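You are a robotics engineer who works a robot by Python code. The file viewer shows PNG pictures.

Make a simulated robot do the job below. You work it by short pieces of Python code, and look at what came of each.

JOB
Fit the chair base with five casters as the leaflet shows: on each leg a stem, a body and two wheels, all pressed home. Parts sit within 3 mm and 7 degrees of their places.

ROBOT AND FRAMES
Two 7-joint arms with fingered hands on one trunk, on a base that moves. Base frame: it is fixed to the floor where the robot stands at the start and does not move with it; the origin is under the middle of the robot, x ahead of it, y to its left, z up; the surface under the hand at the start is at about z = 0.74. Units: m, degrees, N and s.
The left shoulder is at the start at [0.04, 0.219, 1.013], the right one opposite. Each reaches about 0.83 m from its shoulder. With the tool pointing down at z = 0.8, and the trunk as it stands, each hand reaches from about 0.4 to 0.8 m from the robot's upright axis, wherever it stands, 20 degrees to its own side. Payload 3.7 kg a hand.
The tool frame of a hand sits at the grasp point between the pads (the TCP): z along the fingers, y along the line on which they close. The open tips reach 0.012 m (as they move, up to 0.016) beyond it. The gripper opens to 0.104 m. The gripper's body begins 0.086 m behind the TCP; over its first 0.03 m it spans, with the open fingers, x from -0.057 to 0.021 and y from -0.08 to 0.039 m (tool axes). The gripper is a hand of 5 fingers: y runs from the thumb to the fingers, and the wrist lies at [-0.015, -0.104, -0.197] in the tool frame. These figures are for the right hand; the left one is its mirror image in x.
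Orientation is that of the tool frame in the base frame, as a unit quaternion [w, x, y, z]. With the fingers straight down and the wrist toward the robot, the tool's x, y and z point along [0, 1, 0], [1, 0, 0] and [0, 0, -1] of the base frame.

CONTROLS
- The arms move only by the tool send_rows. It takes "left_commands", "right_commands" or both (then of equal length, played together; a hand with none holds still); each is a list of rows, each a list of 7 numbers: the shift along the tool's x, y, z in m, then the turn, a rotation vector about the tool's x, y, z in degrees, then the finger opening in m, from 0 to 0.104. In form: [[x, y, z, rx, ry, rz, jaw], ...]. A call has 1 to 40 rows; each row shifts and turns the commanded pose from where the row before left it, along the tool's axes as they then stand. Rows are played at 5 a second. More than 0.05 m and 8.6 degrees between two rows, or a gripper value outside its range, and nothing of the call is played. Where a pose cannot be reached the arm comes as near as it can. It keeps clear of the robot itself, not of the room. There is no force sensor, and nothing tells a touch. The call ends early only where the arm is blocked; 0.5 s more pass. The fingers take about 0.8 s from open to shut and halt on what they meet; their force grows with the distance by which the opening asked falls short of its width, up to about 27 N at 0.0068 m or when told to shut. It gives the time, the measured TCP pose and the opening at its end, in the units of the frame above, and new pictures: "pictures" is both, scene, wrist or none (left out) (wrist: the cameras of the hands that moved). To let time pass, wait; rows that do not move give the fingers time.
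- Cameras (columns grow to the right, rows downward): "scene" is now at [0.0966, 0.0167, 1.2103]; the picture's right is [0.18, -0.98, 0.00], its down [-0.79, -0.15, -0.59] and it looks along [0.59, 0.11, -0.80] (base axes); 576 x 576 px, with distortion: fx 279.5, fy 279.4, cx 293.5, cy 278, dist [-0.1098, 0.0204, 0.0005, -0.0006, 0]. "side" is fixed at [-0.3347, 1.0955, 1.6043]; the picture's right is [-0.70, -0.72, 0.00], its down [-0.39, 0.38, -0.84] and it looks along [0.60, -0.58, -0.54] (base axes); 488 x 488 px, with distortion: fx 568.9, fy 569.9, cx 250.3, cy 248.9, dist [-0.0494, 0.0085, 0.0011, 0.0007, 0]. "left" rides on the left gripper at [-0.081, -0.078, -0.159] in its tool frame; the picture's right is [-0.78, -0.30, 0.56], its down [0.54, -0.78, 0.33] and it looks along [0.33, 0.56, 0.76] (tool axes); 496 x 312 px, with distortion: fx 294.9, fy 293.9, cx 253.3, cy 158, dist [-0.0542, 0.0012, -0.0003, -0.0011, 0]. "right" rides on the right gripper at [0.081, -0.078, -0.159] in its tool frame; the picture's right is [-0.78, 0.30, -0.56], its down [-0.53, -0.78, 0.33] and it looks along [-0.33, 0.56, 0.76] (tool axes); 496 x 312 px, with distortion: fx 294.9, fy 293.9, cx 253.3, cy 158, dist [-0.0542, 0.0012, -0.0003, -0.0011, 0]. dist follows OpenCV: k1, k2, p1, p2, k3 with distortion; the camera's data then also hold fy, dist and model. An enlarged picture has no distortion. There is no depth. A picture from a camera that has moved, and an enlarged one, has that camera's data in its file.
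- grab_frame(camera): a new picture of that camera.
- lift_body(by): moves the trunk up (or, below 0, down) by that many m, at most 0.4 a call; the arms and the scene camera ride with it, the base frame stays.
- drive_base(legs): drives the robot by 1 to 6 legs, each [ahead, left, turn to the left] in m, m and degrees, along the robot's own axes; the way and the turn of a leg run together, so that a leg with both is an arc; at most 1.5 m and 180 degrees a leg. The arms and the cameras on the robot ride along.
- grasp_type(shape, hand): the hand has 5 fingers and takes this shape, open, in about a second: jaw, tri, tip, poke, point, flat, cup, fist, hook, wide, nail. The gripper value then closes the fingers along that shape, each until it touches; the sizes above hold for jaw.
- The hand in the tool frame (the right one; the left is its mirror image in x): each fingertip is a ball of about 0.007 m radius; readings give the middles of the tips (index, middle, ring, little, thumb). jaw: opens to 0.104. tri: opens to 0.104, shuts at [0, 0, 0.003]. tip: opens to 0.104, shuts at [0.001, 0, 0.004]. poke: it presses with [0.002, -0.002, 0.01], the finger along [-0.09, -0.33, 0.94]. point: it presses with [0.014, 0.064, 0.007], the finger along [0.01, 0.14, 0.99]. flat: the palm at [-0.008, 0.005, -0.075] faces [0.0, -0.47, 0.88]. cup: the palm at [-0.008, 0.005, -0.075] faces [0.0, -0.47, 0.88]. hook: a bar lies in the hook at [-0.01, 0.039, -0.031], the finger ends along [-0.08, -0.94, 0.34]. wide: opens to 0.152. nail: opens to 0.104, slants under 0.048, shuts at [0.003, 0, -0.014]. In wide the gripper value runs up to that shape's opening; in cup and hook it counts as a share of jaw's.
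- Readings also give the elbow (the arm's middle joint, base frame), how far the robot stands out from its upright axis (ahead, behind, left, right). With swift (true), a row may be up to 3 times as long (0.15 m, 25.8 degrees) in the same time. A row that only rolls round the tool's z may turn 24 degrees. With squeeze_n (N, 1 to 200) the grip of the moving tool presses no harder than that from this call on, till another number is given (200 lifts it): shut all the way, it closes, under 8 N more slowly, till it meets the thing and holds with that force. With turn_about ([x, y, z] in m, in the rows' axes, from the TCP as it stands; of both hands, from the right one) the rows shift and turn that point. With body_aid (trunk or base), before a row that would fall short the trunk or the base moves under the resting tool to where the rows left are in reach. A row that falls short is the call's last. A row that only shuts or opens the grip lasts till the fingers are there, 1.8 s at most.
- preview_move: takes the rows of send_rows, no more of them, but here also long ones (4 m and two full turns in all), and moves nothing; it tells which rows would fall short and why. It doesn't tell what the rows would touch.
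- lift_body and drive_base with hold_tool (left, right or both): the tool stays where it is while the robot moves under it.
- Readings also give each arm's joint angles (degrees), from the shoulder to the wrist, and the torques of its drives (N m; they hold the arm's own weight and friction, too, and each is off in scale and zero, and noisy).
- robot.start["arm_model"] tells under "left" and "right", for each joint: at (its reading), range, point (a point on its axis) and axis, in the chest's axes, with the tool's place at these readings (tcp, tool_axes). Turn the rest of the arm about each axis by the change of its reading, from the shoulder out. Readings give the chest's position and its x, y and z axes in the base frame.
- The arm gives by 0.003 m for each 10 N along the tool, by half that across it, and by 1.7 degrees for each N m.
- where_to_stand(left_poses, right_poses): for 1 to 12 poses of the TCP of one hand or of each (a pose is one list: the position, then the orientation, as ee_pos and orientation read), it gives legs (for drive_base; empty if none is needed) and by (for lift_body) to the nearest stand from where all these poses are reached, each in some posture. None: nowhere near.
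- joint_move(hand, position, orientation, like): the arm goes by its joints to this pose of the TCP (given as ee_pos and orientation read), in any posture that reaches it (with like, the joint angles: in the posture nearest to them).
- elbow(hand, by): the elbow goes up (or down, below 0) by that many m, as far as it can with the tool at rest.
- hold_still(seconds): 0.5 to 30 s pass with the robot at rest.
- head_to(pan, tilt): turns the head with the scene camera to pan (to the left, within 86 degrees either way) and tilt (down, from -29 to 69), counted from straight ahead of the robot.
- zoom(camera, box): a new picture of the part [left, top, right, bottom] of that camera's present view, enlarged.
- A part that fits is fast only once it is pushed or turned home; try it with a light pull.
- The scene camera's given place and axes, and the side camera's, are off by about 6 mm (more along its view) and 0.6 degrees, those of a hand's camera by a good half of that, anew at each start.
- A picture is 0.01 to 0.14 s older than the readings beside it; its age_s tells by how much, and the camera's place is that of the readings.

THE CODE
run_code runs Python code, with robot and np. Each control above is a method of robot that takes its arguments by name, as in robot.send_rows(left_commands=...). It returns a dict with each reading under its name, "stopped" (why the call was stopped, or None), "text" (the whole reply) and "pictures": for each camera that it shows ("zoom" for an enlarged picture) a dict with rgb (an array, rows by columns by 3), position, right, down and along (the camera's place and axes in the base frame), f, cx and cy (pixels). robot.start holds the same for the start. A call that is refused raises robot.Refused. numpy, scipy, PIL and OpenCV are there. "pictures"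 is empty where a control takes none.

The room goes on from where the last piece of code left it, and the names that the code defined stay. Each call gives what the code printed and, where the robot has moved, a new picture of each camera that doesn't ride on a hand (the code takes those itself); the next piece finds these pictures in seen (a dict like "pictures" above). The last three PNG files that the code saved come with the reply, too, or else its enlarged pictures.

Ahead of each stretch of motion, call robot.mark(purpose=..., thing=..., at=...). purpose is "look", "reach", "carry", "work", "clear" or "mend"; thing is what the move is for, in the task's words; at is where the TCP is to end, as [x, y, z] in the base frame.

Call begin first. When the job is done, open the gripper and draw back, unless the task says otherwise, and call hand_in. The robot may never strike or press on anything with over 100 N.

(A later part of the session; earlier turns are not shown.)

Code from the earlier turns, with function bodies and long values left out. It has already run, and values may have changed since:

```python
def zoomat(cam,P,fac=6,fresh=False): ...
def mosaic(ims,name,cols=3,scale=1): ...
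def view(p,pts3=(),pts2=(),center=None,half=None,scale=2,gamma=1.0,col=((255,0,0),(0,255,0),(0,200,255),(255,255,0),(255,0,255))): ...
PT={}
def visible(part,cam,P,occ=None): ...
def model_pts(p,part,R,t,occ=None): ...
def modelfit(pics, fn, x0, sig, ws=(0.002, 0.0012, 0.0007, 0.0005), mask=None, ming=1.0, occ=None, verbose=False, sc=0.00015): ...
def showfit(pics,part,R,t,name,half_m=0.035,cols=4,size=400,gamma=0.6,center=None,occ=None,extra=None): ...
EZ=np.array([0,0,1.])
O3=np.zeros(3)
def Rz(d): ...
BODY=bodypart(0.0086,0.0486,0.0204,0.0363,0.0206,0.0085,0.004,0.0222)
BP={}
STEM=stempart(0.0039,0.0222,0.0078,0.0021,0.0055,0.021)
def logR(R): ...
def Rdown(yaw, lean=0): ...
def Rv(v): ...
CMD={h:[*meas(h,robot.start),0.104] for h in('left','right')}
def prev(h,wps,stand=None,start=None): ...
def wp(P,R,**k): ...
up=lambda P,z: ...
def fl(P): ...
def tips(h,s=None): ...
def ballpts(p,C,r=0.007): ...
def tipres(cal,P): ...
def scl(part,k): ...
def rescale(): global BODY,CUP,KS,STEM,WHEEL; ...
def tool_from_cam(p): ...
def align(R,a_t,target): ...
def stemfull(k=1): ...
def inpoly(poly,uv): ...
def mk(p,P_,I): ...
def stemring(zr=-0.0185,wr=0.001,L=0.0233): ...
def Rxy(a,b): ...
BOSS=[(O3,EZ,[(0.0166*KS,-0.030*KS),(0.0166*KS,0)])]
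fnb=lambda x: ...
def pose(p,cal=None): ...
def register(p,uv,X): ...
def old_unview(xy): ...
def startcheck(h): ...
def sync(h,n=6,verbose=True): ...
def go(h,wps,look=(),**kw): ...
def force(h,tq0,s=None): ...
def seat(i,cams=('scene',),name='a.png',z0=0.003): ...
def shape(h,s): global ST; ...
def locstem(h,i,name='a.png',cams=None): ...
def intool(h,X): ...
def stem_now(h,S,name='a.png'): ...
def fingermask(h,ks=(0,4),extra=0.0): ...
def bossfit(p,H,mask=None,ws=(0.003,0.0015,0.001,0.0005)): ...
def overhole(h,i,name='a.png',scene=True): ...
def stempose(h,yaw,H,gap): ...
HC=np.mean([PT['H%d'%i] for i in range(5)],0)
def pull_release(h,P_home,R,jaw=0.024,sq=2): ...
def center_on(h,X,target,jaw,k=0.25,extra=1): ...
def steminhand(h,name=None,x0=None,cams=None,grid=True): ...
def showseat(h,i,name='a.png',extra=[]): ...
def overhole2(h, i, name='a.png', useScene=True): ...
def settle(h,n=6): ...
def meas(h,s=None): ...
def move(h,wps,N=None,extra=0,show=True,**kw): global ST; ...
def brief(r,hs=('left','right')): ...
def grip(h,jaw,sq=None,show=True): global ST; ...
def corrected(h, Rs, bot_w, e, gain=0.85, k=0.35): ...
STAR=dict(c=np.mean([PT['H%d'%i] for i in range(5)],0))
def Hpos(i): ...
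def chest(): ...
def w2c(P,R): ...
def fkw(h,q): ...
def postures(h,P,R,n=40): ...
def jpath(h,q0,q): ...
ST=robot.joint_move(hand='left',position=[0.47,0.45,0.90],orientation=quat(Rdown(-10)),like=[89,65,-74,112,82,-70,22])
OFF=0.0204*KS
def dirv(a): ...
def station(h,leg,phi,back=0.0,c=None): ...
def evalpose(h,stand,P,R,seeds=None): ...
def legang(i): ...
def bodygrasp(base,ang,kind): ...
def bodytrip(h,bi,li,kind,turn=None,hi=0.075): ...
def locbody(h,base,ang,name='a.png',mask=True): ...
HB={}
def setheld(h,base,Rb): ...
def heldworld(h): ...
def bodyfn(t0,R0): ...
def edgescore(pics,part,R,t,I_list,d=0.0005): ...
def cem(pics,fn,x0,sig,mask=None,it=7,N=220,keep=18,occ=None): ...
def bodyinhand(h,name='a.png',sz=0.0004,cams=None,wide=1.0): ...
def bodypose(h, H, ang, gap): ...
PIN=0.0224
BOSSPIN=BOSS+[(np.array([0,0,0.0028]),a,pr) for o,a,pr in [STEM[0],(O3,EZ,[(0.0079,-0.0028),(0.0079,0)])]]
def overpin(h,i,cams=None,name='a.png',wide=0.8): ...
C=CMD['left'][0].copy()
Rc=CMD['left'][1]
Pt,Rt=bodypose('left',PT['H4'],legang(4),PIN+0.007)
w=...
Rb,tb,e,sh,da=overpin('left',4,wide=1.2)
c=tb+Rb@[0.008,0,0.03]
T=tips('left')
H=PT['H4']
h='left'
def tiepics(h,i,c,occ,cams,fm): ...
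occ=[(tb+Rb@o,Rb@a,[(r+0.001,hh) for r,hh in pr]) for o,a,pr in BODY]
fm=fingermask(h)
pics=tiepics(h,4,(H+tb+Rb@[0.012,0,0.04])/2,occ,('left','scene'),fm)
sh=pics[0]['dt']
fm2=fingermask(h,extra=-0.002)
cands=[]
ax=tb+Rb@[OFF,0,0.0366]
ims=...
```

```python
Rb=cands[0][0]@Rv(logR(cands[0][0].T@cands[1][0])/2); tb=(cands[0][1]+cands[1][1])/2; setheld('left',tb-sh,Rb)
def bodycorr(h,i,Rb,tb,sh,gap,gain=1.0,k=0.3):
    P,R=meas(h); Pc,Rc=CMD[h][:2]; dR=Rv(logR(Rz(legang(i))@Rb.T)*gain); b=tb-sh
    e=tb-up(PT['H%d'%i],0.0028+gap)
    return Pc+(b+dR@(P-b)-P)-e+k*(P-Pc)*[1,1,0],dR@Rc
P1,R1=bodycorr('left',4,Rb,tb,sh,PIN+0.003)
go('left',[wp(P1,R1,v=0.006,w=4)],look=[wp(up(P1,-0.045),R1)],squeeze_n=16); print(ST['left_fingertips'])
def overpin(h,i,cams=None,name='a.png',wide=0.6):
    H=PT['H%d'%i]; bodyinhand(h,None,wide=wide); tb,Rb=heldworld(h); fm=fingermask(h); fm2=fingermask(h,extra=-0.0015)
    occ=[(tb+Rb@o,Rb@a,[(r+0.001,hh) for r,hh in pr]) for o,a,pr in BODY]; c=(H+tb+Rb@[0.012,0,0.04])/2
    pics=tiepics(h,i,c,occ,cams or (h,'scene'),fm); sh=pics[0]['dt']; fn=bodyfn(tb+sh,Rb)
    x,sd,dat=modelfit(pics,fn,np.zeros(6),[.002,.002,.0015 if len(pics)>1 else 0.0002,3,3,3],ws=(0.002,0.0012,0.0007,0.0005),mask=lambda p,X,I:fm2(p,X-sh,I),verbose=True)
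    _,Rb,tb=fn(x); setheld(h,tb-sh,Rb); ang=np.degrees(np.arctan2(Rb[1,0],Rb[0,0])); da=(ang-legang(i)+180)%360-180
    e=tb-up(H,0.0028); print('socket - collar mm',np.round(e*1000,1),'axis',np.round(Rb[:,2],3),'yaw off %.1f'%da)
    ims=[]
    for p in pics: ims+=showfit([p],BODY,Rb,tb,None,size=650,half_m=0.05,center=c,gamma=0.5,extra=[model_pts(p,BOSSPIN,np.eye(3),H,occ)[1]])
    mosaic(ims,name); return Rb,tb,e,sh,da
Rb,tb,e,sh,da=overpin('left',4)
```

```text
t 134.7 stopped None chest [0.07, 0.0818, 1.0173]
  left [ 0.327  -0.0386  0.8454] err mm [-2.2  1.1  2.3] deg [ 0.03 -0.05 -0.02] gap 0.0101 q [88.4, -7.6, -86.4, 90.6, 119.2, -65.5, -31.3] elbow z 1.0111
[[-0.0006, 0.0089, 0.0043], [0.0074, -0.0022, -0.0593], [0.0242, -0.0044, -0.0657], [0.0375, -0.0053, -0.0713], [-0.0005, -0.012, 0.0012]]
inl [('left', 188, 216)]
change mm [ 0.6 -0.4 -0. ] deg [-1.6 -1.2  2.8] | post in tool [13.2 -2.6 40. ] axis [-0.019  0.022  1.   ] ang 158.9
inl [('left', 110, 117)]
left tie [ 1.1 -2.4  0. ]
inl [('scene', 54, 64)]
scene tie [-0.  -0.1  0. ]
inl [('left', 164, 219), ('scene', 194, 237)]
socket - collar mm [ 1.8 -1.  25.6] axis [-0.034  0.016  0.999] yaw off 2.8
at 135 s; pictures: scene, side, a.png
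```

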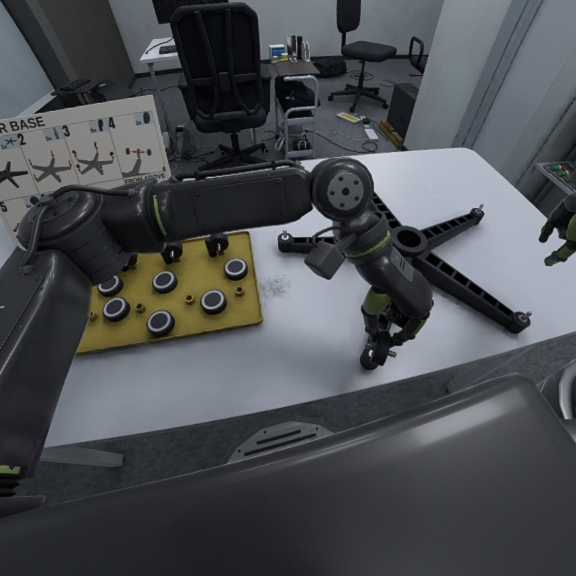

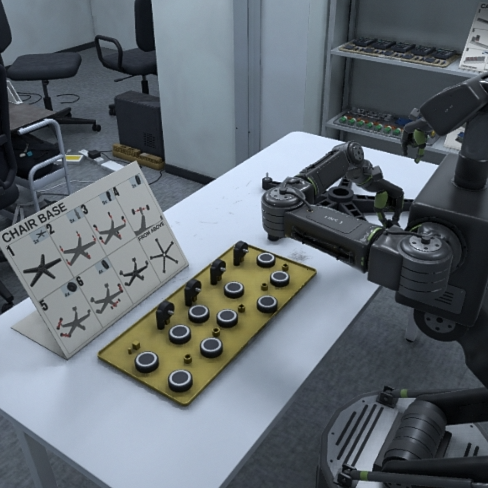

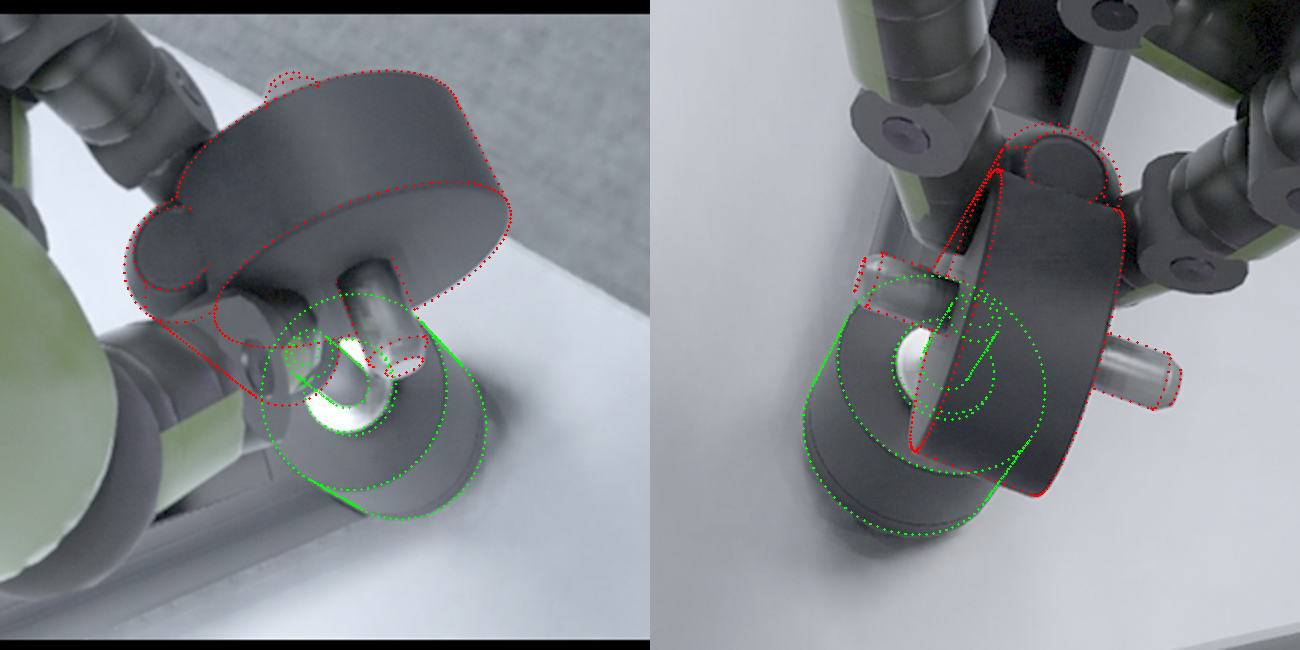

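```python
P1,R1=bodycorr('left',4,Rb,tb,sh,PIN+0.0015,k=0.2)
robot.mark(purpose='work',thing='body',at=fl(up(P1,-0.024)))
go('left',[wp(P1,R1,v=0.003,w=2,r=0.0005),wp(up(P1,-0.012),R1,v=0.004)],look=[wp(up(P1,-0.045),R1)])
tq1=np.array(ST['left_joint torques'])
Rb,tb,e,sh,da=overpin('left',4)
```

```text
t 136.5 stopped None chest [0.07, 0.0817, 1.0173]
  left [ 0.3255 -0.0378  0.8305] err mm [-2.9  1.2  1. ] deg [-0.17  0.02 -0.11] gap 0.0101 q [85.9, -9.1, -87.0, 87.5, 120.2, -68.5, -35.1] elbow z 0.9971
inl [('left', 184, 208)]
change mm [ 0.2 -0.2  0.5] deg [-2.  -3.5 -0.3] | post in tool [16.  -2.4 38.2] axis [-0.06   0.039  0.997] ang 155.6
inl [('left', 50, 55)]
left tie [ 1.2 -2.5  0. ]
inl [('scene', 27, 29)]
scene tie [ 0.5 -0.5  0. ]
inl [('left', 179, 215), ('scene', 182, 245)]
socket - collar mm [ 1.2 -1.  13.3] axis [-0.052  0.045  0.998] yaw off -0.5
at 137 s; pictures: scene, side, a.png
```

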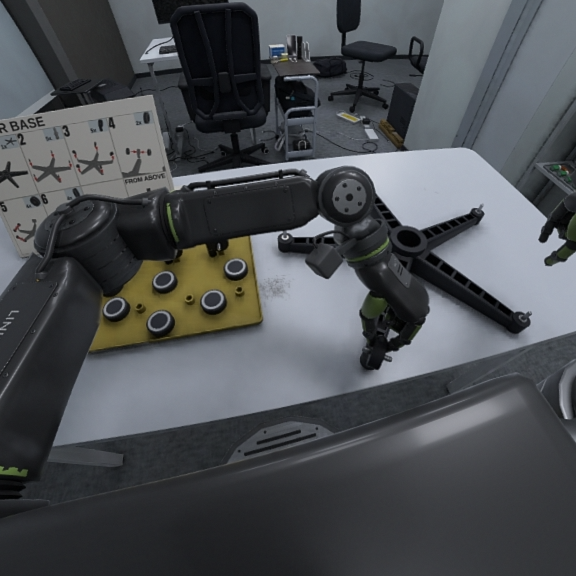

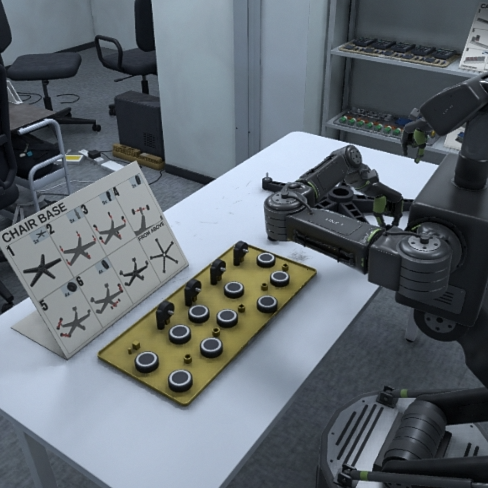

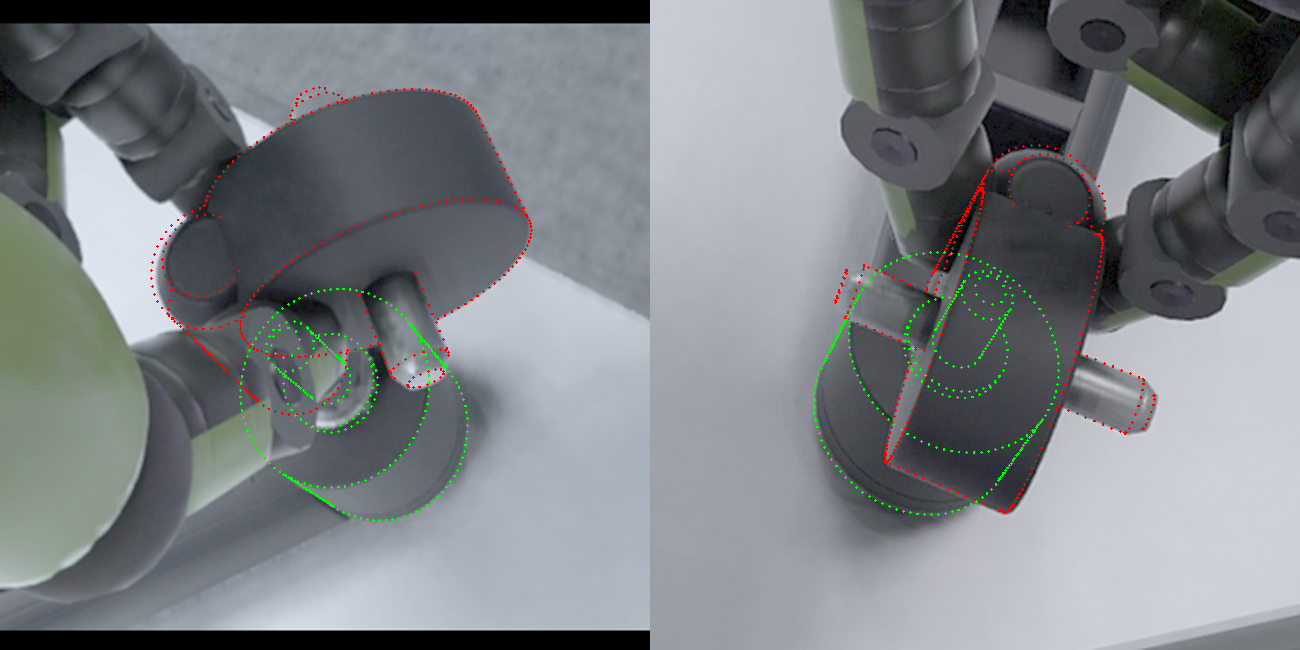

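```python
P2=CMD['left'][0]+[0.002,-0.0013,0]
go('left',[wp(up(P2,-0.004),R1,v=0.003,r=0.001),wp(up(P2,-0.026),R1,v=0.004)],squeeze_n=20); print('F',force('left',tq1),ST['left_fingertips'])
Rb,tb,e,sh,da=overpin('left',4,wide=1.0)
```

```text
t 138.6 stopped None chest [0.0688, 0.0836, 1.018]
  left [ 0.3262 -0.0414  0.8163] err mm [-4.2 -1.1 12.8] deg [-0.65  0.3  -0.09] gap 0.0094 q [84.6, -9.5, -88.9, 86.3, 120.0, -67.1, -36.9] elbow z 0.991
F [  0.2817  -4.9021 -25.7242] [[-0.0009, 0.0066, 0.0029], [0.0074, -0.0022, -0.0593], [0.0242, -0.0044, -0.0657], [0.0375, -0.0053, -0.0713], [-0.0022, -0.0113, 0.0006]]
inl [('left', 181, 201)]
change mm [-0.5 -0.6  0.4] deg [5.1 2.4 1.7] | post in tool [12.7 -4.7 38.4] axis [-0.006 -0.036  0.999] ang 157.2
inl [('left', 29, 31)]
left tie [ 1.  -1.3  0. ]
inl [('scene', 27, 27)]
scene tie [-0.2 -0.   0. ]
inl [('left', 166, 206), ('scene', 173, 233)]
socket - collar mm [ 0.  -0.3 -1.3] axis [-0.017 -0.039  0.999] yaw off 0.9
at 139 s; pictures: scene, side, a.png
```

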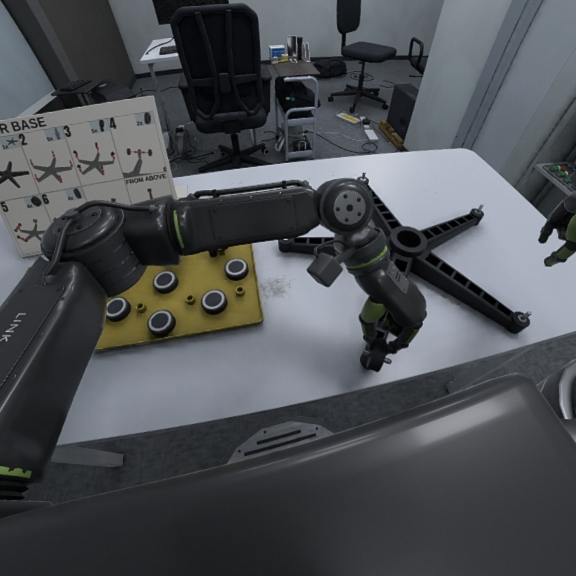

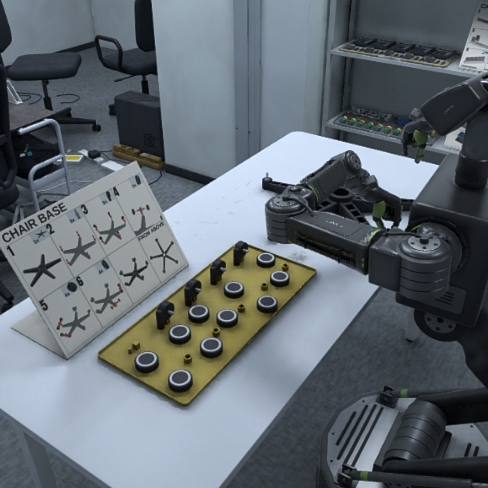

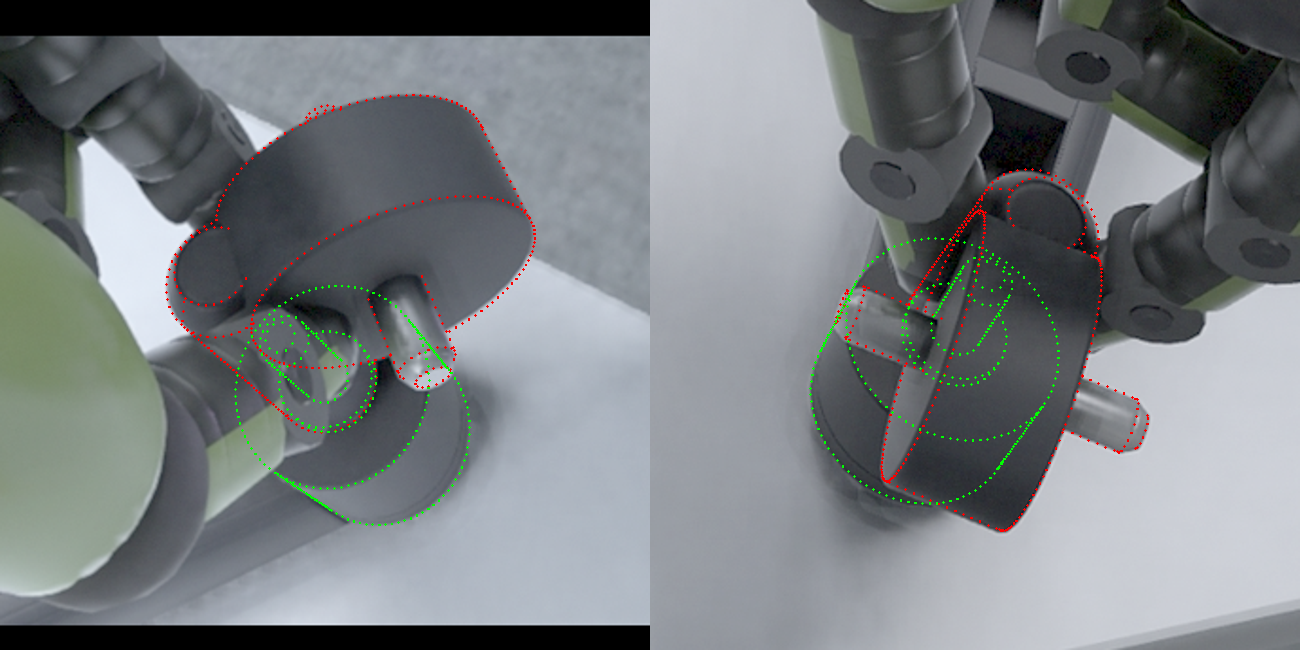

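```python
def onleg(i,cams,name='a.png',yaw0=0,mask=None,wheels=False):
    # the fitted body against its leg end, each camera by itself
    H=PT['H%d'%i]; ims=[];out=[]
    for k in cams:
        p=zoomat(k,up(H,0.025)+dirv(legang(i))*0.01,6 if k in('scene','side') else 2.4)
        if p is None: continue
        def fn(x):
            Rb=Rz(legang(i)+x[3]); return BOSS+[(Rb@o+[0,0,0.0028+x[2]],Rb@a,pr) for o,a,pr in BODY],np.eye(3),np.r_[x[:2],H[2]]
        def m(p,X,I):
            ok=~((I[:,0]==0)&(I[:,1]==0)&(I[:,2]==0)); d=(X-H)[:,:2]; inw=(HC-H)[:2]; inw/=np.linalg.norm(inw)
            return ok&~((d@inw>0.008)&(X[:,2]<H[2]-0.003))&(mask(p,X,I) if mask else True)
        x,sd,dat=modelfit([p],fn,[*H[:2],0,yaw0],[.003,.003,.003,5],ws=(0.003,0.002,0.001,0.0005),mask=m)
        print(k,'leg',i,'dxy',np.round((x[:2]-H[:2])*1000,1),'body gap %.2f mm (+-%.2f) yaw %.1f'%(x[2]*1000,sd[2]*1000,x[3])); out.append(x)
        ims+=showfit([p],*fn(x),None,size=480,half_m=0.05,gamma=0.5)
    if name: mosaic(ims,name)
    return ims,out
def body_pull(h,dz=0.006):
    P,_=meas(h); Ph=np.r_[CMD[h][0][:2],P[2]]
    robot.mark(purpose='work',thing='body',at=fl(up(Ph,dz)))
    move(h,[wp(up(Ph,dz),CMD[h][1],v=0.008)],squeeze_n=3); return Ph
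tq1=np.array(ST['left_joint torques'])
Ph=body_pull('left')
onleg(4,('left','scene'),mask=fingermask('left'))
C=CMD['left'][0].copy(); R1=CMD['left'][1]
Pg,Rg,Pp,Rp,y0,d=bodytrip('left',3,0,'c',-1)
w=[wp(up(C,0.004),R1,jaw=0.03,v=0.01,r=0.002),wp(up(C,0.07),R1,jaw=0.04,r=0.04),wp([0.47,0.28,0.9],Rdown(-5),r=0.2),wp(up(Pg,0.09),Rg,jaw=0.068,r=0.04),wp(up(Pg,0.035),Rg,v=0.025)]
print(prev('left',w+[wp(Pg,Rg)]))
```

```text
t 139.7 stopped None chest [0.0714, 0.082, 1.0172]
  left [ 0.3294 -0.0401  0.8231] err mm [-1.   0.2  0.8] deg [-0.09 -0.22 -0.1 ] gap 0.0104 q [85.4, -9.4, -88.0, 86.8, 119.9, -68.0, -35.9] elbow z 0.994
left leg 4 dxy [1.4 1.3] body gap -0.16 mm (+-0.22) yaw 0.8
scene leg 4 dxy [-0.3  0.7] body gap 1.53 mm (+-0.30) yaw 0.4
37 rows: every row is in reach
at 140 s; pictures: scene, side, a.png
```

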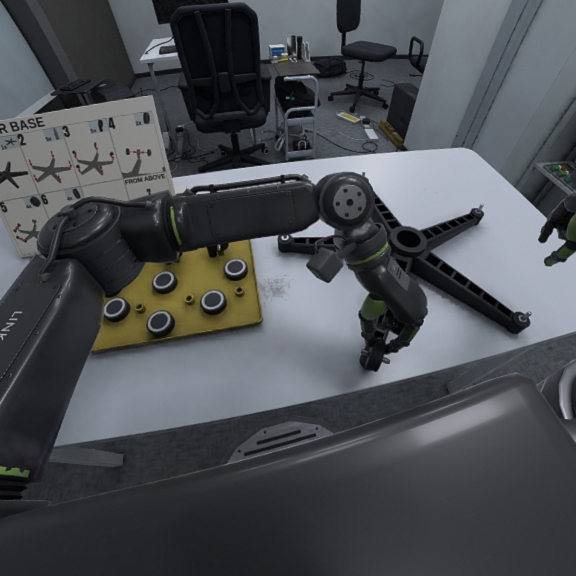

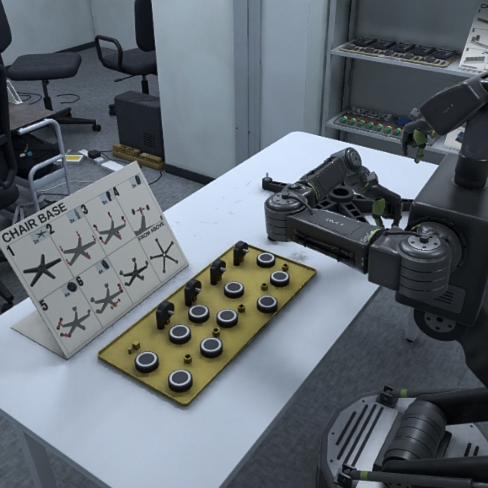

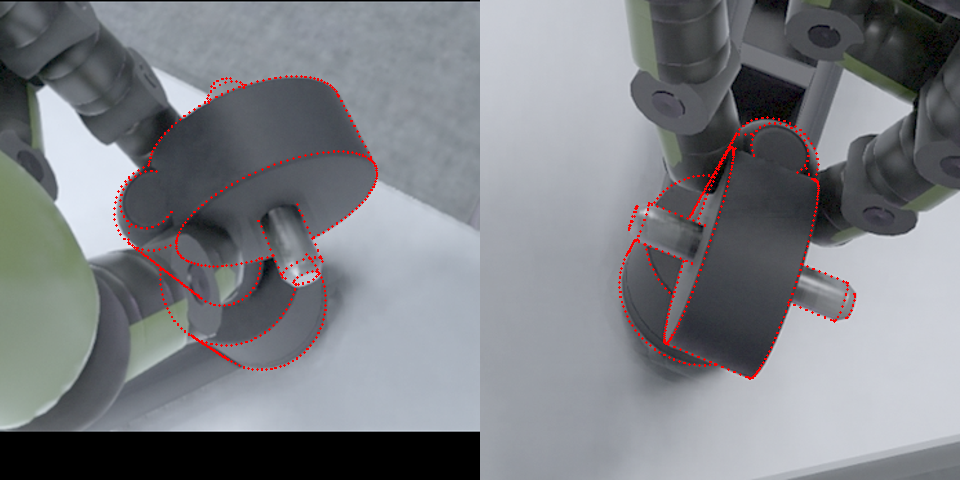

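```python
robot.mark(purpose='reach',thing='body',at=fl(Pg))
go('left',w)
Bb,Ba=locbody('left',BP[3][:3],BP[3][3])
onleg(4,('scene','side'),'b.png')
```

```text
t 147.5 stopped None chest [0.0712, 0.0855, 1.0159]
  left [0.5137 0.5558 0.8206] err mm [0.  1.4 0.3] deg [ 0.22  0.09 -0.22] gap 0.0687 q [112.1, 33.7, -127.1, 80.4, 83.0, -92.4, 127.6] elbow z 1.1064
inl [('left', 270, 299)]
body vs map [ 1.  -0.2] 0.3 post in tool [-0.6 14.1 75.9]
scene leg 4 dxy [-0.7  1.2] body gap 2.59 mm (+-0.32) yaw 0.6
side leg 4 dxy [-0.6 -1.7] body gap 0.24 mm (+-0.23) yaw -4.4
at 148 s; pictures: scene, side, a.png, b.png
```

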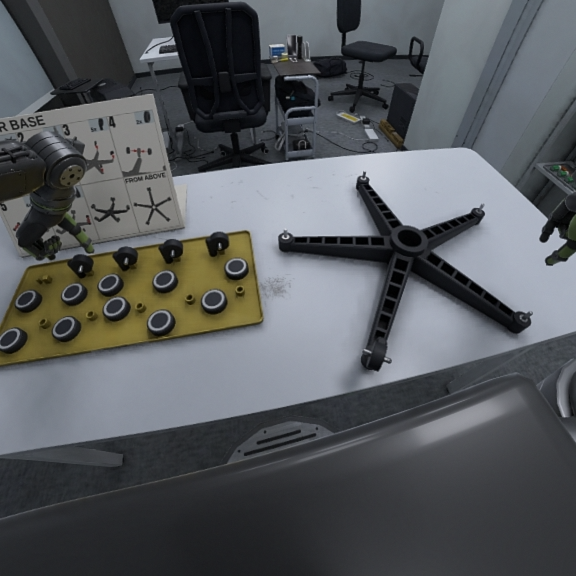

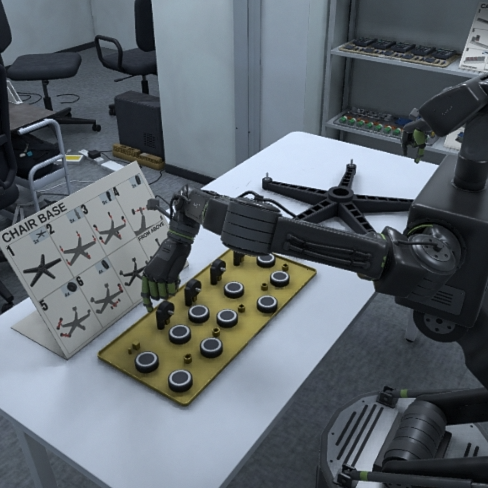

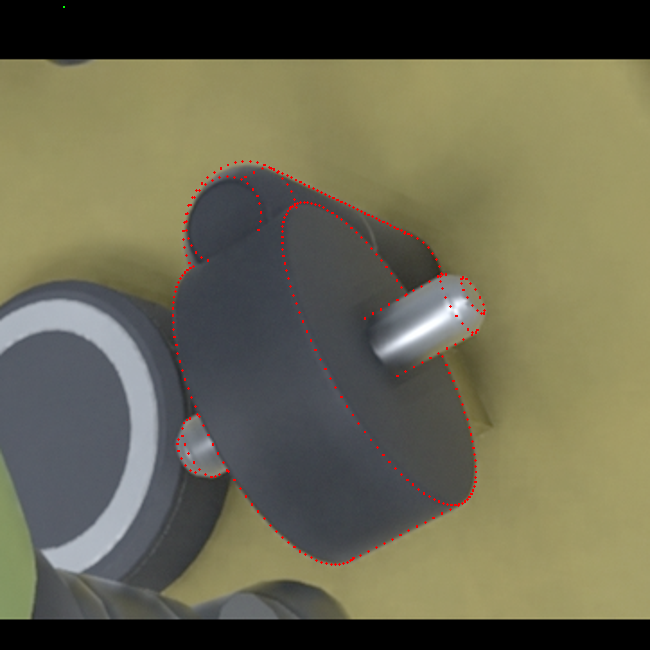

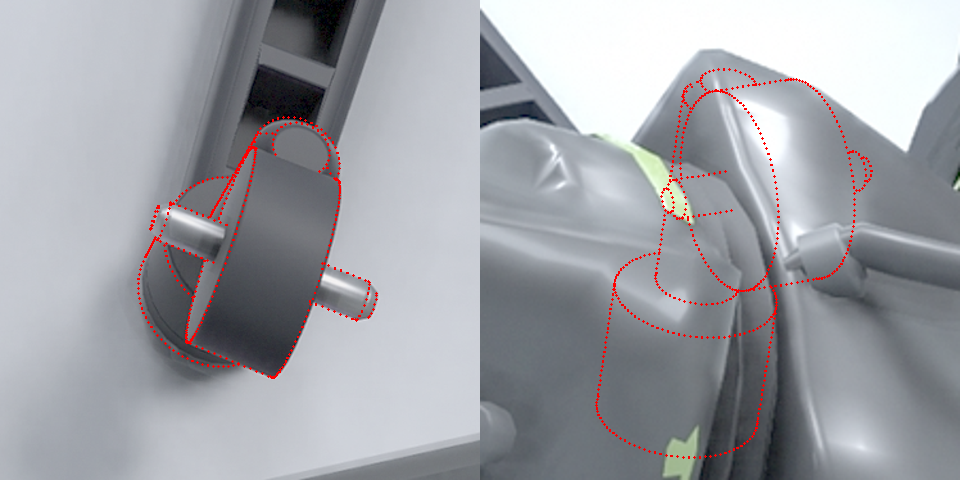

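```python
Pg,Rg=bodygrasp(Bb,Ba,'c'); Pg=Pg+[0,0,0.001]+Rg@[0.0005,0.001,0]+0.5*(CMD['left'][0]-meas('left')[0])*[1,1,0]
go('left',[wp(Pg,Rg,jaw=0.064,v=0.02)])
Bb,Ba=locbody('left',Bb,Ba,None); print(ST['left_fingertips'])
if abs(intool('left',Bb)[0]+0.0005)<0.0016:
    grip('left',0,12)
    setheld('left',Bb,Rz(Ba)); bodyinhand('left',wide=0.8)
```

```text
t 148.7 stopped None chest [0.0712, 0.0855, 1.0159]
  left [0.514  0.5538 0.7887] err mm [-0.1 -0.6  2.4] deg [0.18 0.1  0.05] gap 0.0634 q [108.3, 33.4, -127.3, 80.1, 81.3, -90.4, 130.2] elbow z 1.0906
inl [('left', 262, 316)]
body vs map [ 1. -1.] -0.2 post in tool [-1.7 15.  44. ]
[[-0.0007, 0.039, 0.0036], [0.0088, -0.0035, -0.0469], [0.0247, -0.0071, -0.0552], [0.036, -0.0081, -0.0607], [0.0002, -0.0407, 0.0026]]
t 150.4 stopped None chest [0.0713, 0.0856, 1.0159]
  left [0.5137 0.555  0.7876] err mm [-0.4  0.6  1.3] deg [0.12 0.21 0.04] gap 0.0442 q [108.2, 33.3, -127.3, 80.0, 81.3, -90.3, 130.1] elbow z 1.0902
[[0.0015, 0.028, 0.0025], [0.0087, -0.0036, -0.0535], [0.0243, -0.0072, -0.0605], [0.0359, -0.0076, -0.0667], [-0.0002, -0.0302, 0.0029]]
inl [('left', 246, 278)]
change mm [-0.4  0.4 -0.2] deg [ 1.   0.8 -0.1] | post in tool [-1.1 15.1 42.8] axis [ 0.015 -0.017  1.   ] ang -78.0
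at 151 s; pictures: scene, side, a.png
```

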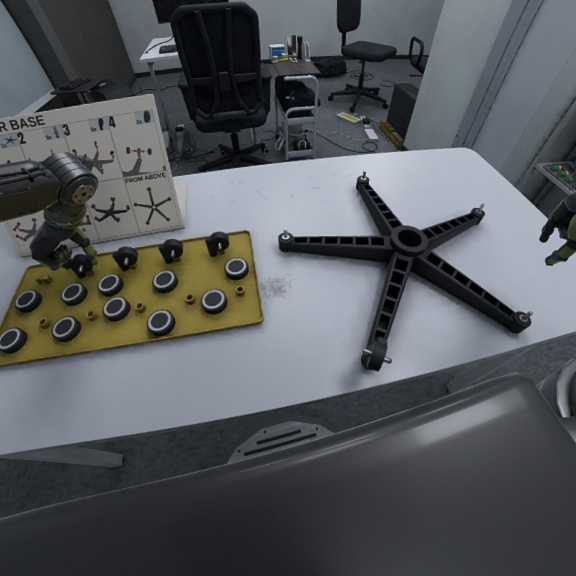

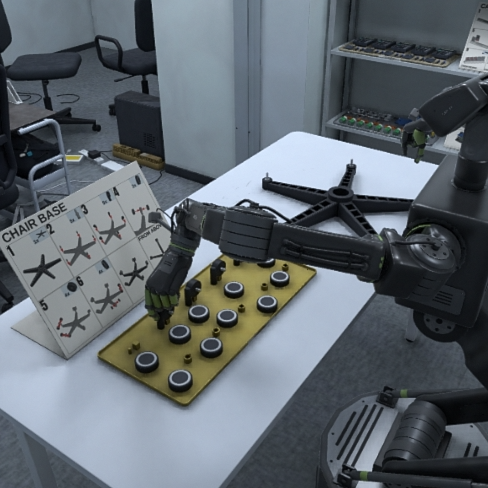

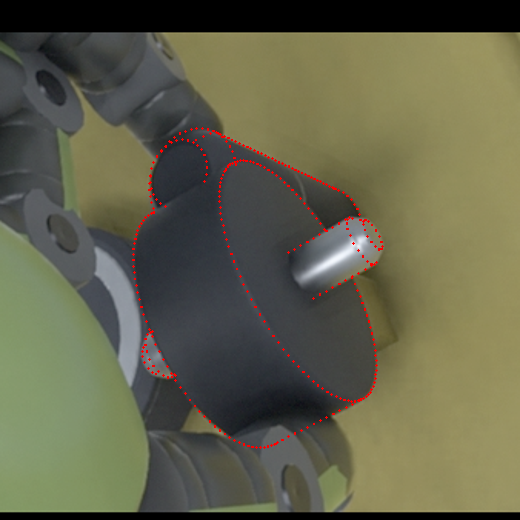

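```python
C=CMD['left'][0].copy(); Rc=CMD['left'][1]
PT['H0']=PT['H0']+[0.0006,0.0004,0]
Pt,Rt=bodypose('left',PT['H0'],legang(0),PIN+0.004)
robot.mark(purpose='carry',thing='body',at=fl(Pt))
w=[wp(up(C,0.018),Rc,v=0.012,r=0.004),wp(up(C,0.085),Rc,r=0.04),wp([0.54,0.35,0.885],Rdown(3),r=0.15,w=8.2),wp(up(Pt,0.035),Rt,r=0.025,w=8.2),wp(Pt,Rt,v=0.015)]
go('left',w,look=[wp(up(Pt,-0.045),Rt)]); print(ST['left_fingertips'])
Rb,tb,e,sh,da=overpin('left',0,wide=1.0)
```

```text
t 157.9 stopped None chest [0.0717, 0.0839, 1.0157]
  left [0.5971 0.1284 0.8493] err mm [-2.3  0.3  2.5] deg [-0.08  0.23 -0.22] gap 0.0439 q [92.1, -2.3, -86.4, 44.0, 122.2, -79.2, -66.9] elbow z 1.0274
[[0.0022, 0.0277, 0.0027], [0.0091, -0.0024, -0.0591], [0.0258, -0.004, -0.0662], [0.0368, -0.0049, -0.0704], [0.0022, -0.0312, 0.0027]]
inl [('left', 239, 270)]
change mm [ 0.6 -0.2 -0.4] deg [-0.6 -1.1 -1.5] | post in tool [-0.2 15.6 43.1] axis [-0.014  0.012  1.   ] ang 82.3
inl [('left', 116, 141)]
left tie [-0.2 -2.   0. ]
inl [('scene', 167, 183)]
scene tie [-0.1  0.1  0. ]
inl [('left', 226, 276), ('scene', 242, 278)]
socket - collar mm [-1.4 -1.2 29.1] axis [-0.03  -0.007  1.   ] yaw off -1.5
at 158 s; pictures: scene, side, a.png
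```

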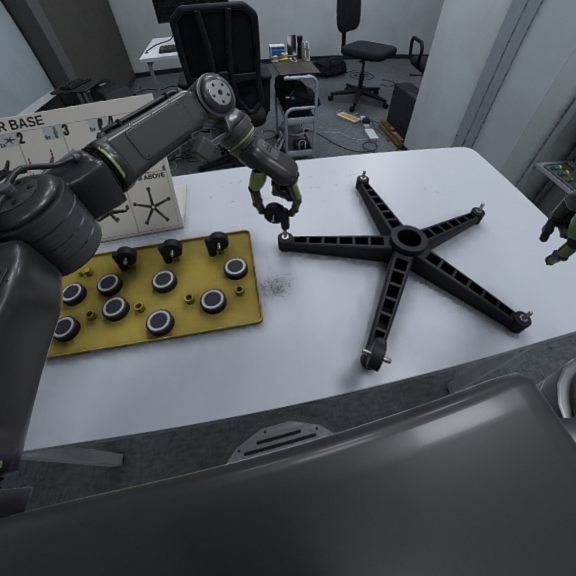

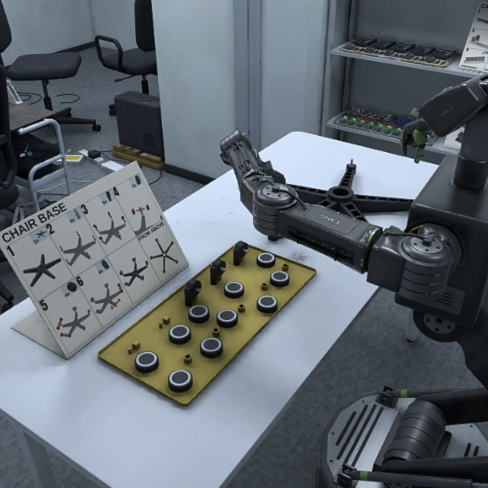

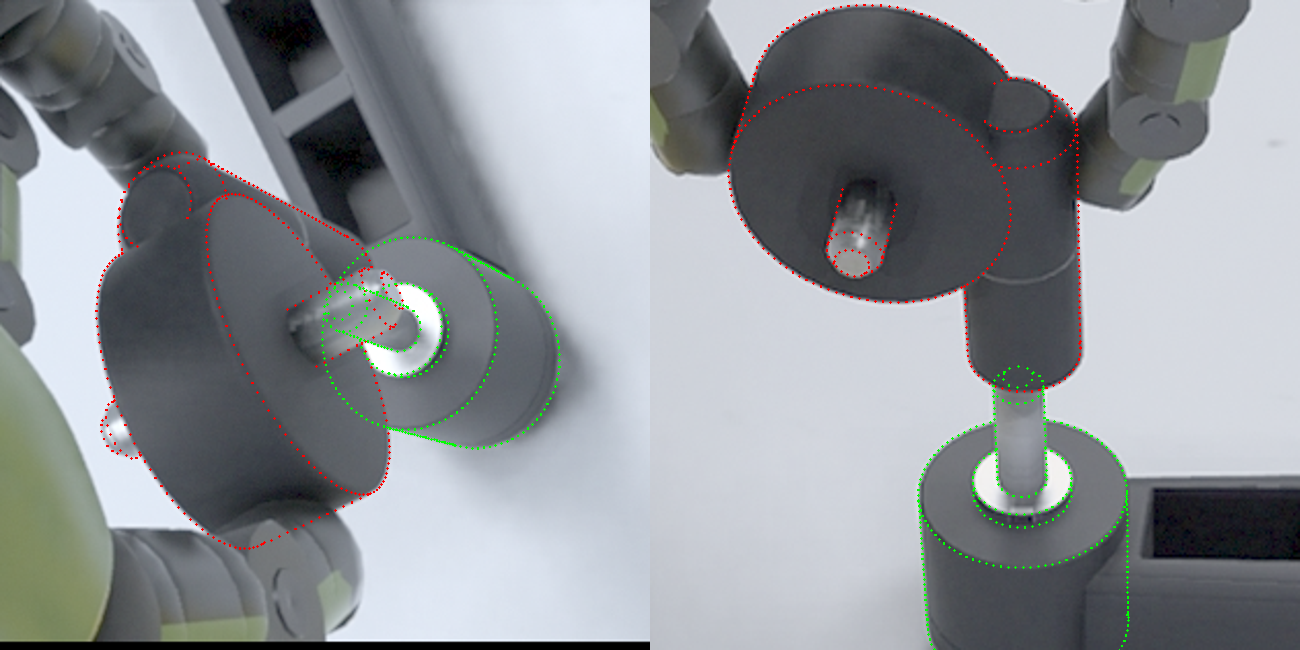

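```python
def body_insert(h,i,Rb,tb,sh,cams=None,over=0.013):
    P1,R1=bodycorr(h,i,Rb,tb,sh,PIN+0.002,k=0.15)
    robot.mark(purpose='work',thing='body',at=fl(up(P1,-0.0245)))
    go(h,[wp(P1,R1,v=0.004,w=2,r=0.0005),wp(up(P1,-0.012),R1,v=0.004)],look=[wp(up(P1,-0.04),R1)])
    tq1=np.array(ST[h+'_joint torques'])
    Rb,tb,e,sh,da=overpin(h,i,cams,'b.png')
    if e[2]<0.017 and np.linalg.norm(e[:2])<0.0025 and Rb[2,2]>0.996:
        top=e+Rb[:,2]*0.036; P2=CMD[h][0]-0.8*top*[1,1,0]; R2=Rz(-da*0.7)@R1
        go(h,[wp(up(P2,-0.004),R2,v=0.003,r=0.001),wp(up(P2,-e[2]-over),R2,v=0.004)],squeeze_n=20); print('F',force(h,tq1),ST[h+'_fingertips'])
        return overpin(h,i,cams,wide=1.0)
    print('NOT ENGAGED'); return Rb,tb,e,sh,da
Rb,tb,e,sh,da=body_insert('left',0,Rb,tb,sh)
```

```text
t 160.3 stopped None chest [0.0718, 0.0838, 1.0156]
  left [0.5985 0.1302 0.832 ] err mm [-3.   0.5  2. ] deg [ 0.01 -0.11 -0.25] gap 0.0426 q [91.0, -2.8, -88.8, 42.0, 124.2, -78.2, -67.6] elbow z 1.0224
inl [('left', 242, 295)]
change mm [-0.6 -0.1 -0.5] deg [ 0.9 -1.4  1.6] | post in tool [ 0.6 13.9 43.5] axis [-0.029 -0.019  0.999] ang 85.6
inl [('left', 49, 55)]
left tie [-0.1 -1.3  0. ]
inl [('scene', 121, 136)]
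scene tie [0.2 0.1 0. ]
inl [('left', 189, 254), ('scene', 193, 252)]
socket - collar mm [ 0.3  0.5 11.8] axis [-0.033  0.005  0.999] yaw off 2.2
t 161.9 stopped None chest [0.0699, 0.0835, 1.0151]
  left [0.5995 0.1292 0.8178] err mm [-2.7  0.1 12.7] deg [-0.31 -0.6   0.41] gap 0.0403 q [89.3, -3.5, -88.3, 40.8, 123.2, -78.0, -69.8] elbow z 1.011
F [ -2.5729  -4.2715 -22.5821] [[-0.0006, 0.0277, 0.0035], [0.0091, -0.0024, -0.0591], [0.0258, -0.004, -0.0662], [0.0368, -0.0049, -0.0704], [0.0004, -0.0304, 0.0024]]
inl [('left', 233, 259)]
change mm [0.4 0.4 0.4] deg [ 1.6  1.  -2.6] | post in tool [ 0.3 13.6 42.8] axis [-0.025 -0.016  1.   ] ang 82.8
inl [('left', 57, 62)]
left tie [-0.5 -1.8  0. ]
inl [('scene', 87, 94)]
scene tie [ 0.2 -0.   0. ]
inl [('left', 177, 266), ('scene', 236, 274)]
socket - collar mm [0.1 0.3 0.2] axis [-0.042  0.004  0.999] yaw off -1.5
at 162 s; pictures: scene, side, b.png, a.png
```

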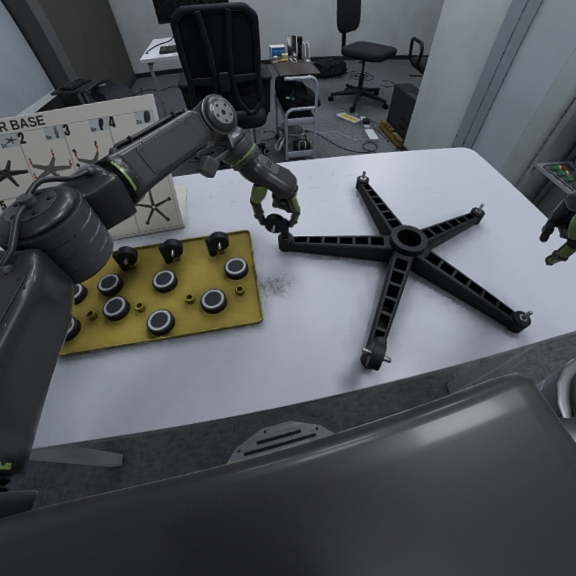

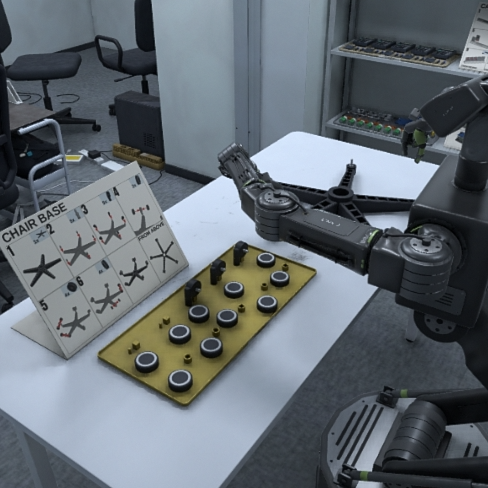

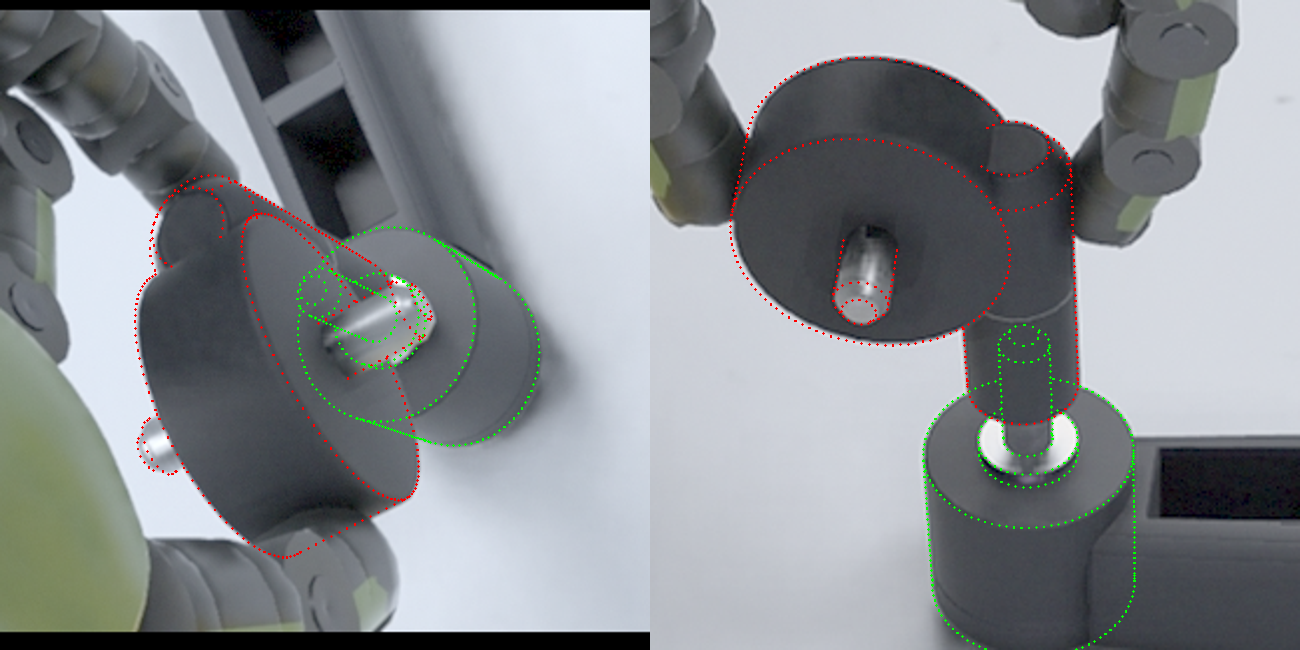

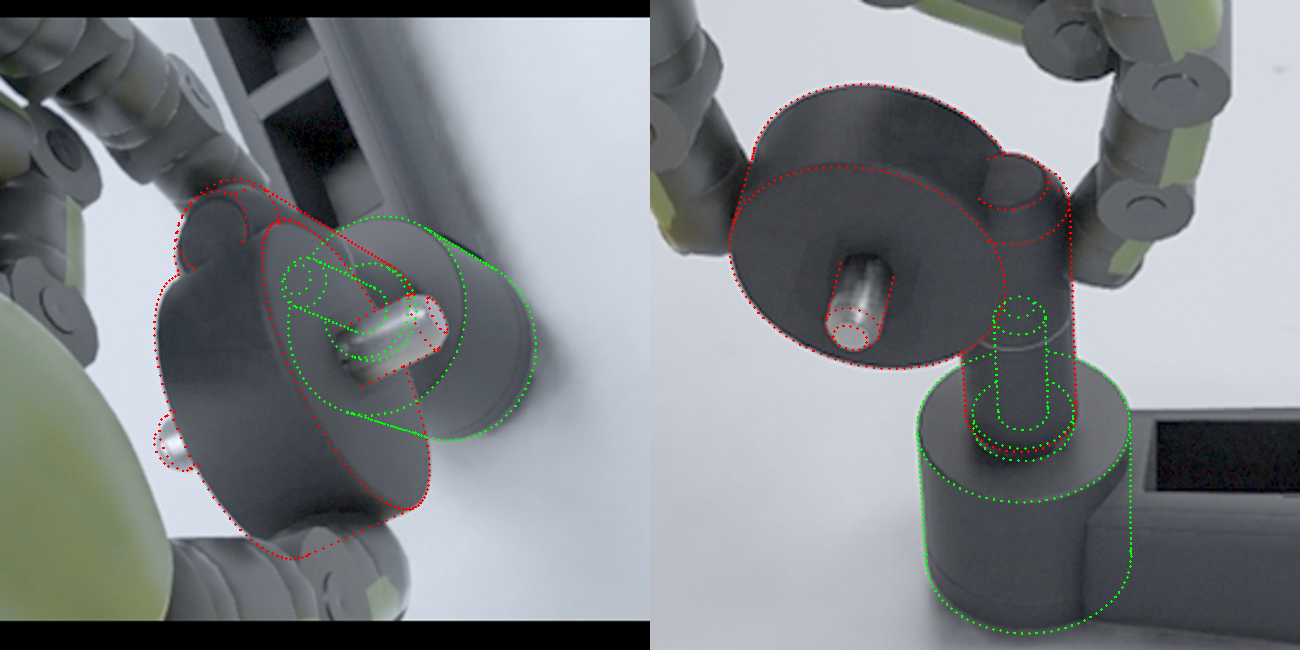

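```python
Ph=body_pull('left')
onleg(0,('scene',),None,mask=fingermask('left'))
C=CMD['left'][0].copy(); R1=CMD['left'][1]
Pg,Rg=bodygrasp(BP[2][:3],BP[2][3],'b')
robot.mark(purpose='reach',thing='body',at=fl(Pg))
w=[wp(up(C,0.004),R1,jaw=0.062,v=0.01,r=0.002),wp(up(C,0.06),R1,jaw=0.068,r=0.04),wp(up(Pg,0.09),Rg,r=0.04),wp(up(Pg,0.035),Rg,v=0.025)]
go('left',w,look=[wp(Pg,Rg)])
BbL,BaL=locbody('left',BP[2][:3],BP[2][3])
i0,_=onleg(0,('scene','side'),None); i4,_=onleg(4,('side',),None); mosaic(i0+i4,'b.png')
sync('right')
Pg,Rg,Pp,Rp,y0,d=bodytrip('right',0,3,'a')
for via in ([0.6,-0.1,0.9],[0.55,-0.15,0.9]):
    w=[wp([0.58,-0.05,0.9],Rdown(0),r=0.2),wp(up(Pg,0.085),Rg),wp(Pg,Rg,r=0),wp(up(Pg,0.085),Rg),wp(via,Rdown(-20),r=0.2),wp(up(Pp,0.05),Rp),wp(up(Pp,-0.015),Rp)]
    print(prev('right',w)[:300])
```

```text
t 163.0 stopped None chest [0.0723, 0.0822, 1.0139]
  left [0.5998 0.1278 0.8213] err mm [-2.4 -1.3 -2.5] deg [ 0.    0.01 -0.01] gap 0.0419 q [89.6, -3.8, -87.8, 40.1, 122.9, -79.2, -69.6] elbow z 1.0127
scene leg 0 dxy [-0.2 -0.3] body gap -0.61 mm (+-0.13) yaw -2.7
t 167.1 stopped None chest [0.0705, 0.0846, 1.0168]
  left [0.5314 0.4557 0.8204] err mm [-3.4 -1.1  0. ] deg [-0.14 -0.01 -0.47] gap 0.0705 q [88.2, 42.9, -86.6, 63.6, 123.7, -81.1, -75.7] elbow z 1.0102
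inl [('left', 256, 298)]
body vs map [-1.8  1.5] 0.2 post in tool [  2.  -18.6  75.6]
scene leg 0 dxy [-0.3 -0.2] body gap -0.68 mm (+-0.12) yaw -1.4
side leg 0 dxy [-0.6 -0.2] body gap -0.19 mm (+-0.11) yaw -0.6
side leg 4 dxy [-1.7  2.7] body gap 1.69 mm (+-0.14) yaw 0.1
sync right dP [ 0.9  0.2 -0.1] dR [ 0.18  0.03 -0.  ] vs meas [-1.2  0.5  0.5] [-0.17 -0.07 -0.21] rms 0.77
41 rows: right hand would fall short: row 36, 37, 38 (row 36: joint 4 at its end (1 is at the shoulder); short by 0.031 m and 2.0 degrees; the last pose is in reach with the trunk moved by 0.05 m; with body_aid the robot looks for a place from which the rows are in reach)
41 rows: right hand would fall short: row 36, 37, 38 (row 36: joint 4 at its end (1 is at the shoulder); short by 0.041 m and 4.0 degrees; the last pose is in reach with the trunk moved by 0.05 m; with body_aid the robot looks for a place from which the rows are in reach)
at 167 s; pictures: scene, side, a.png, b.png
```

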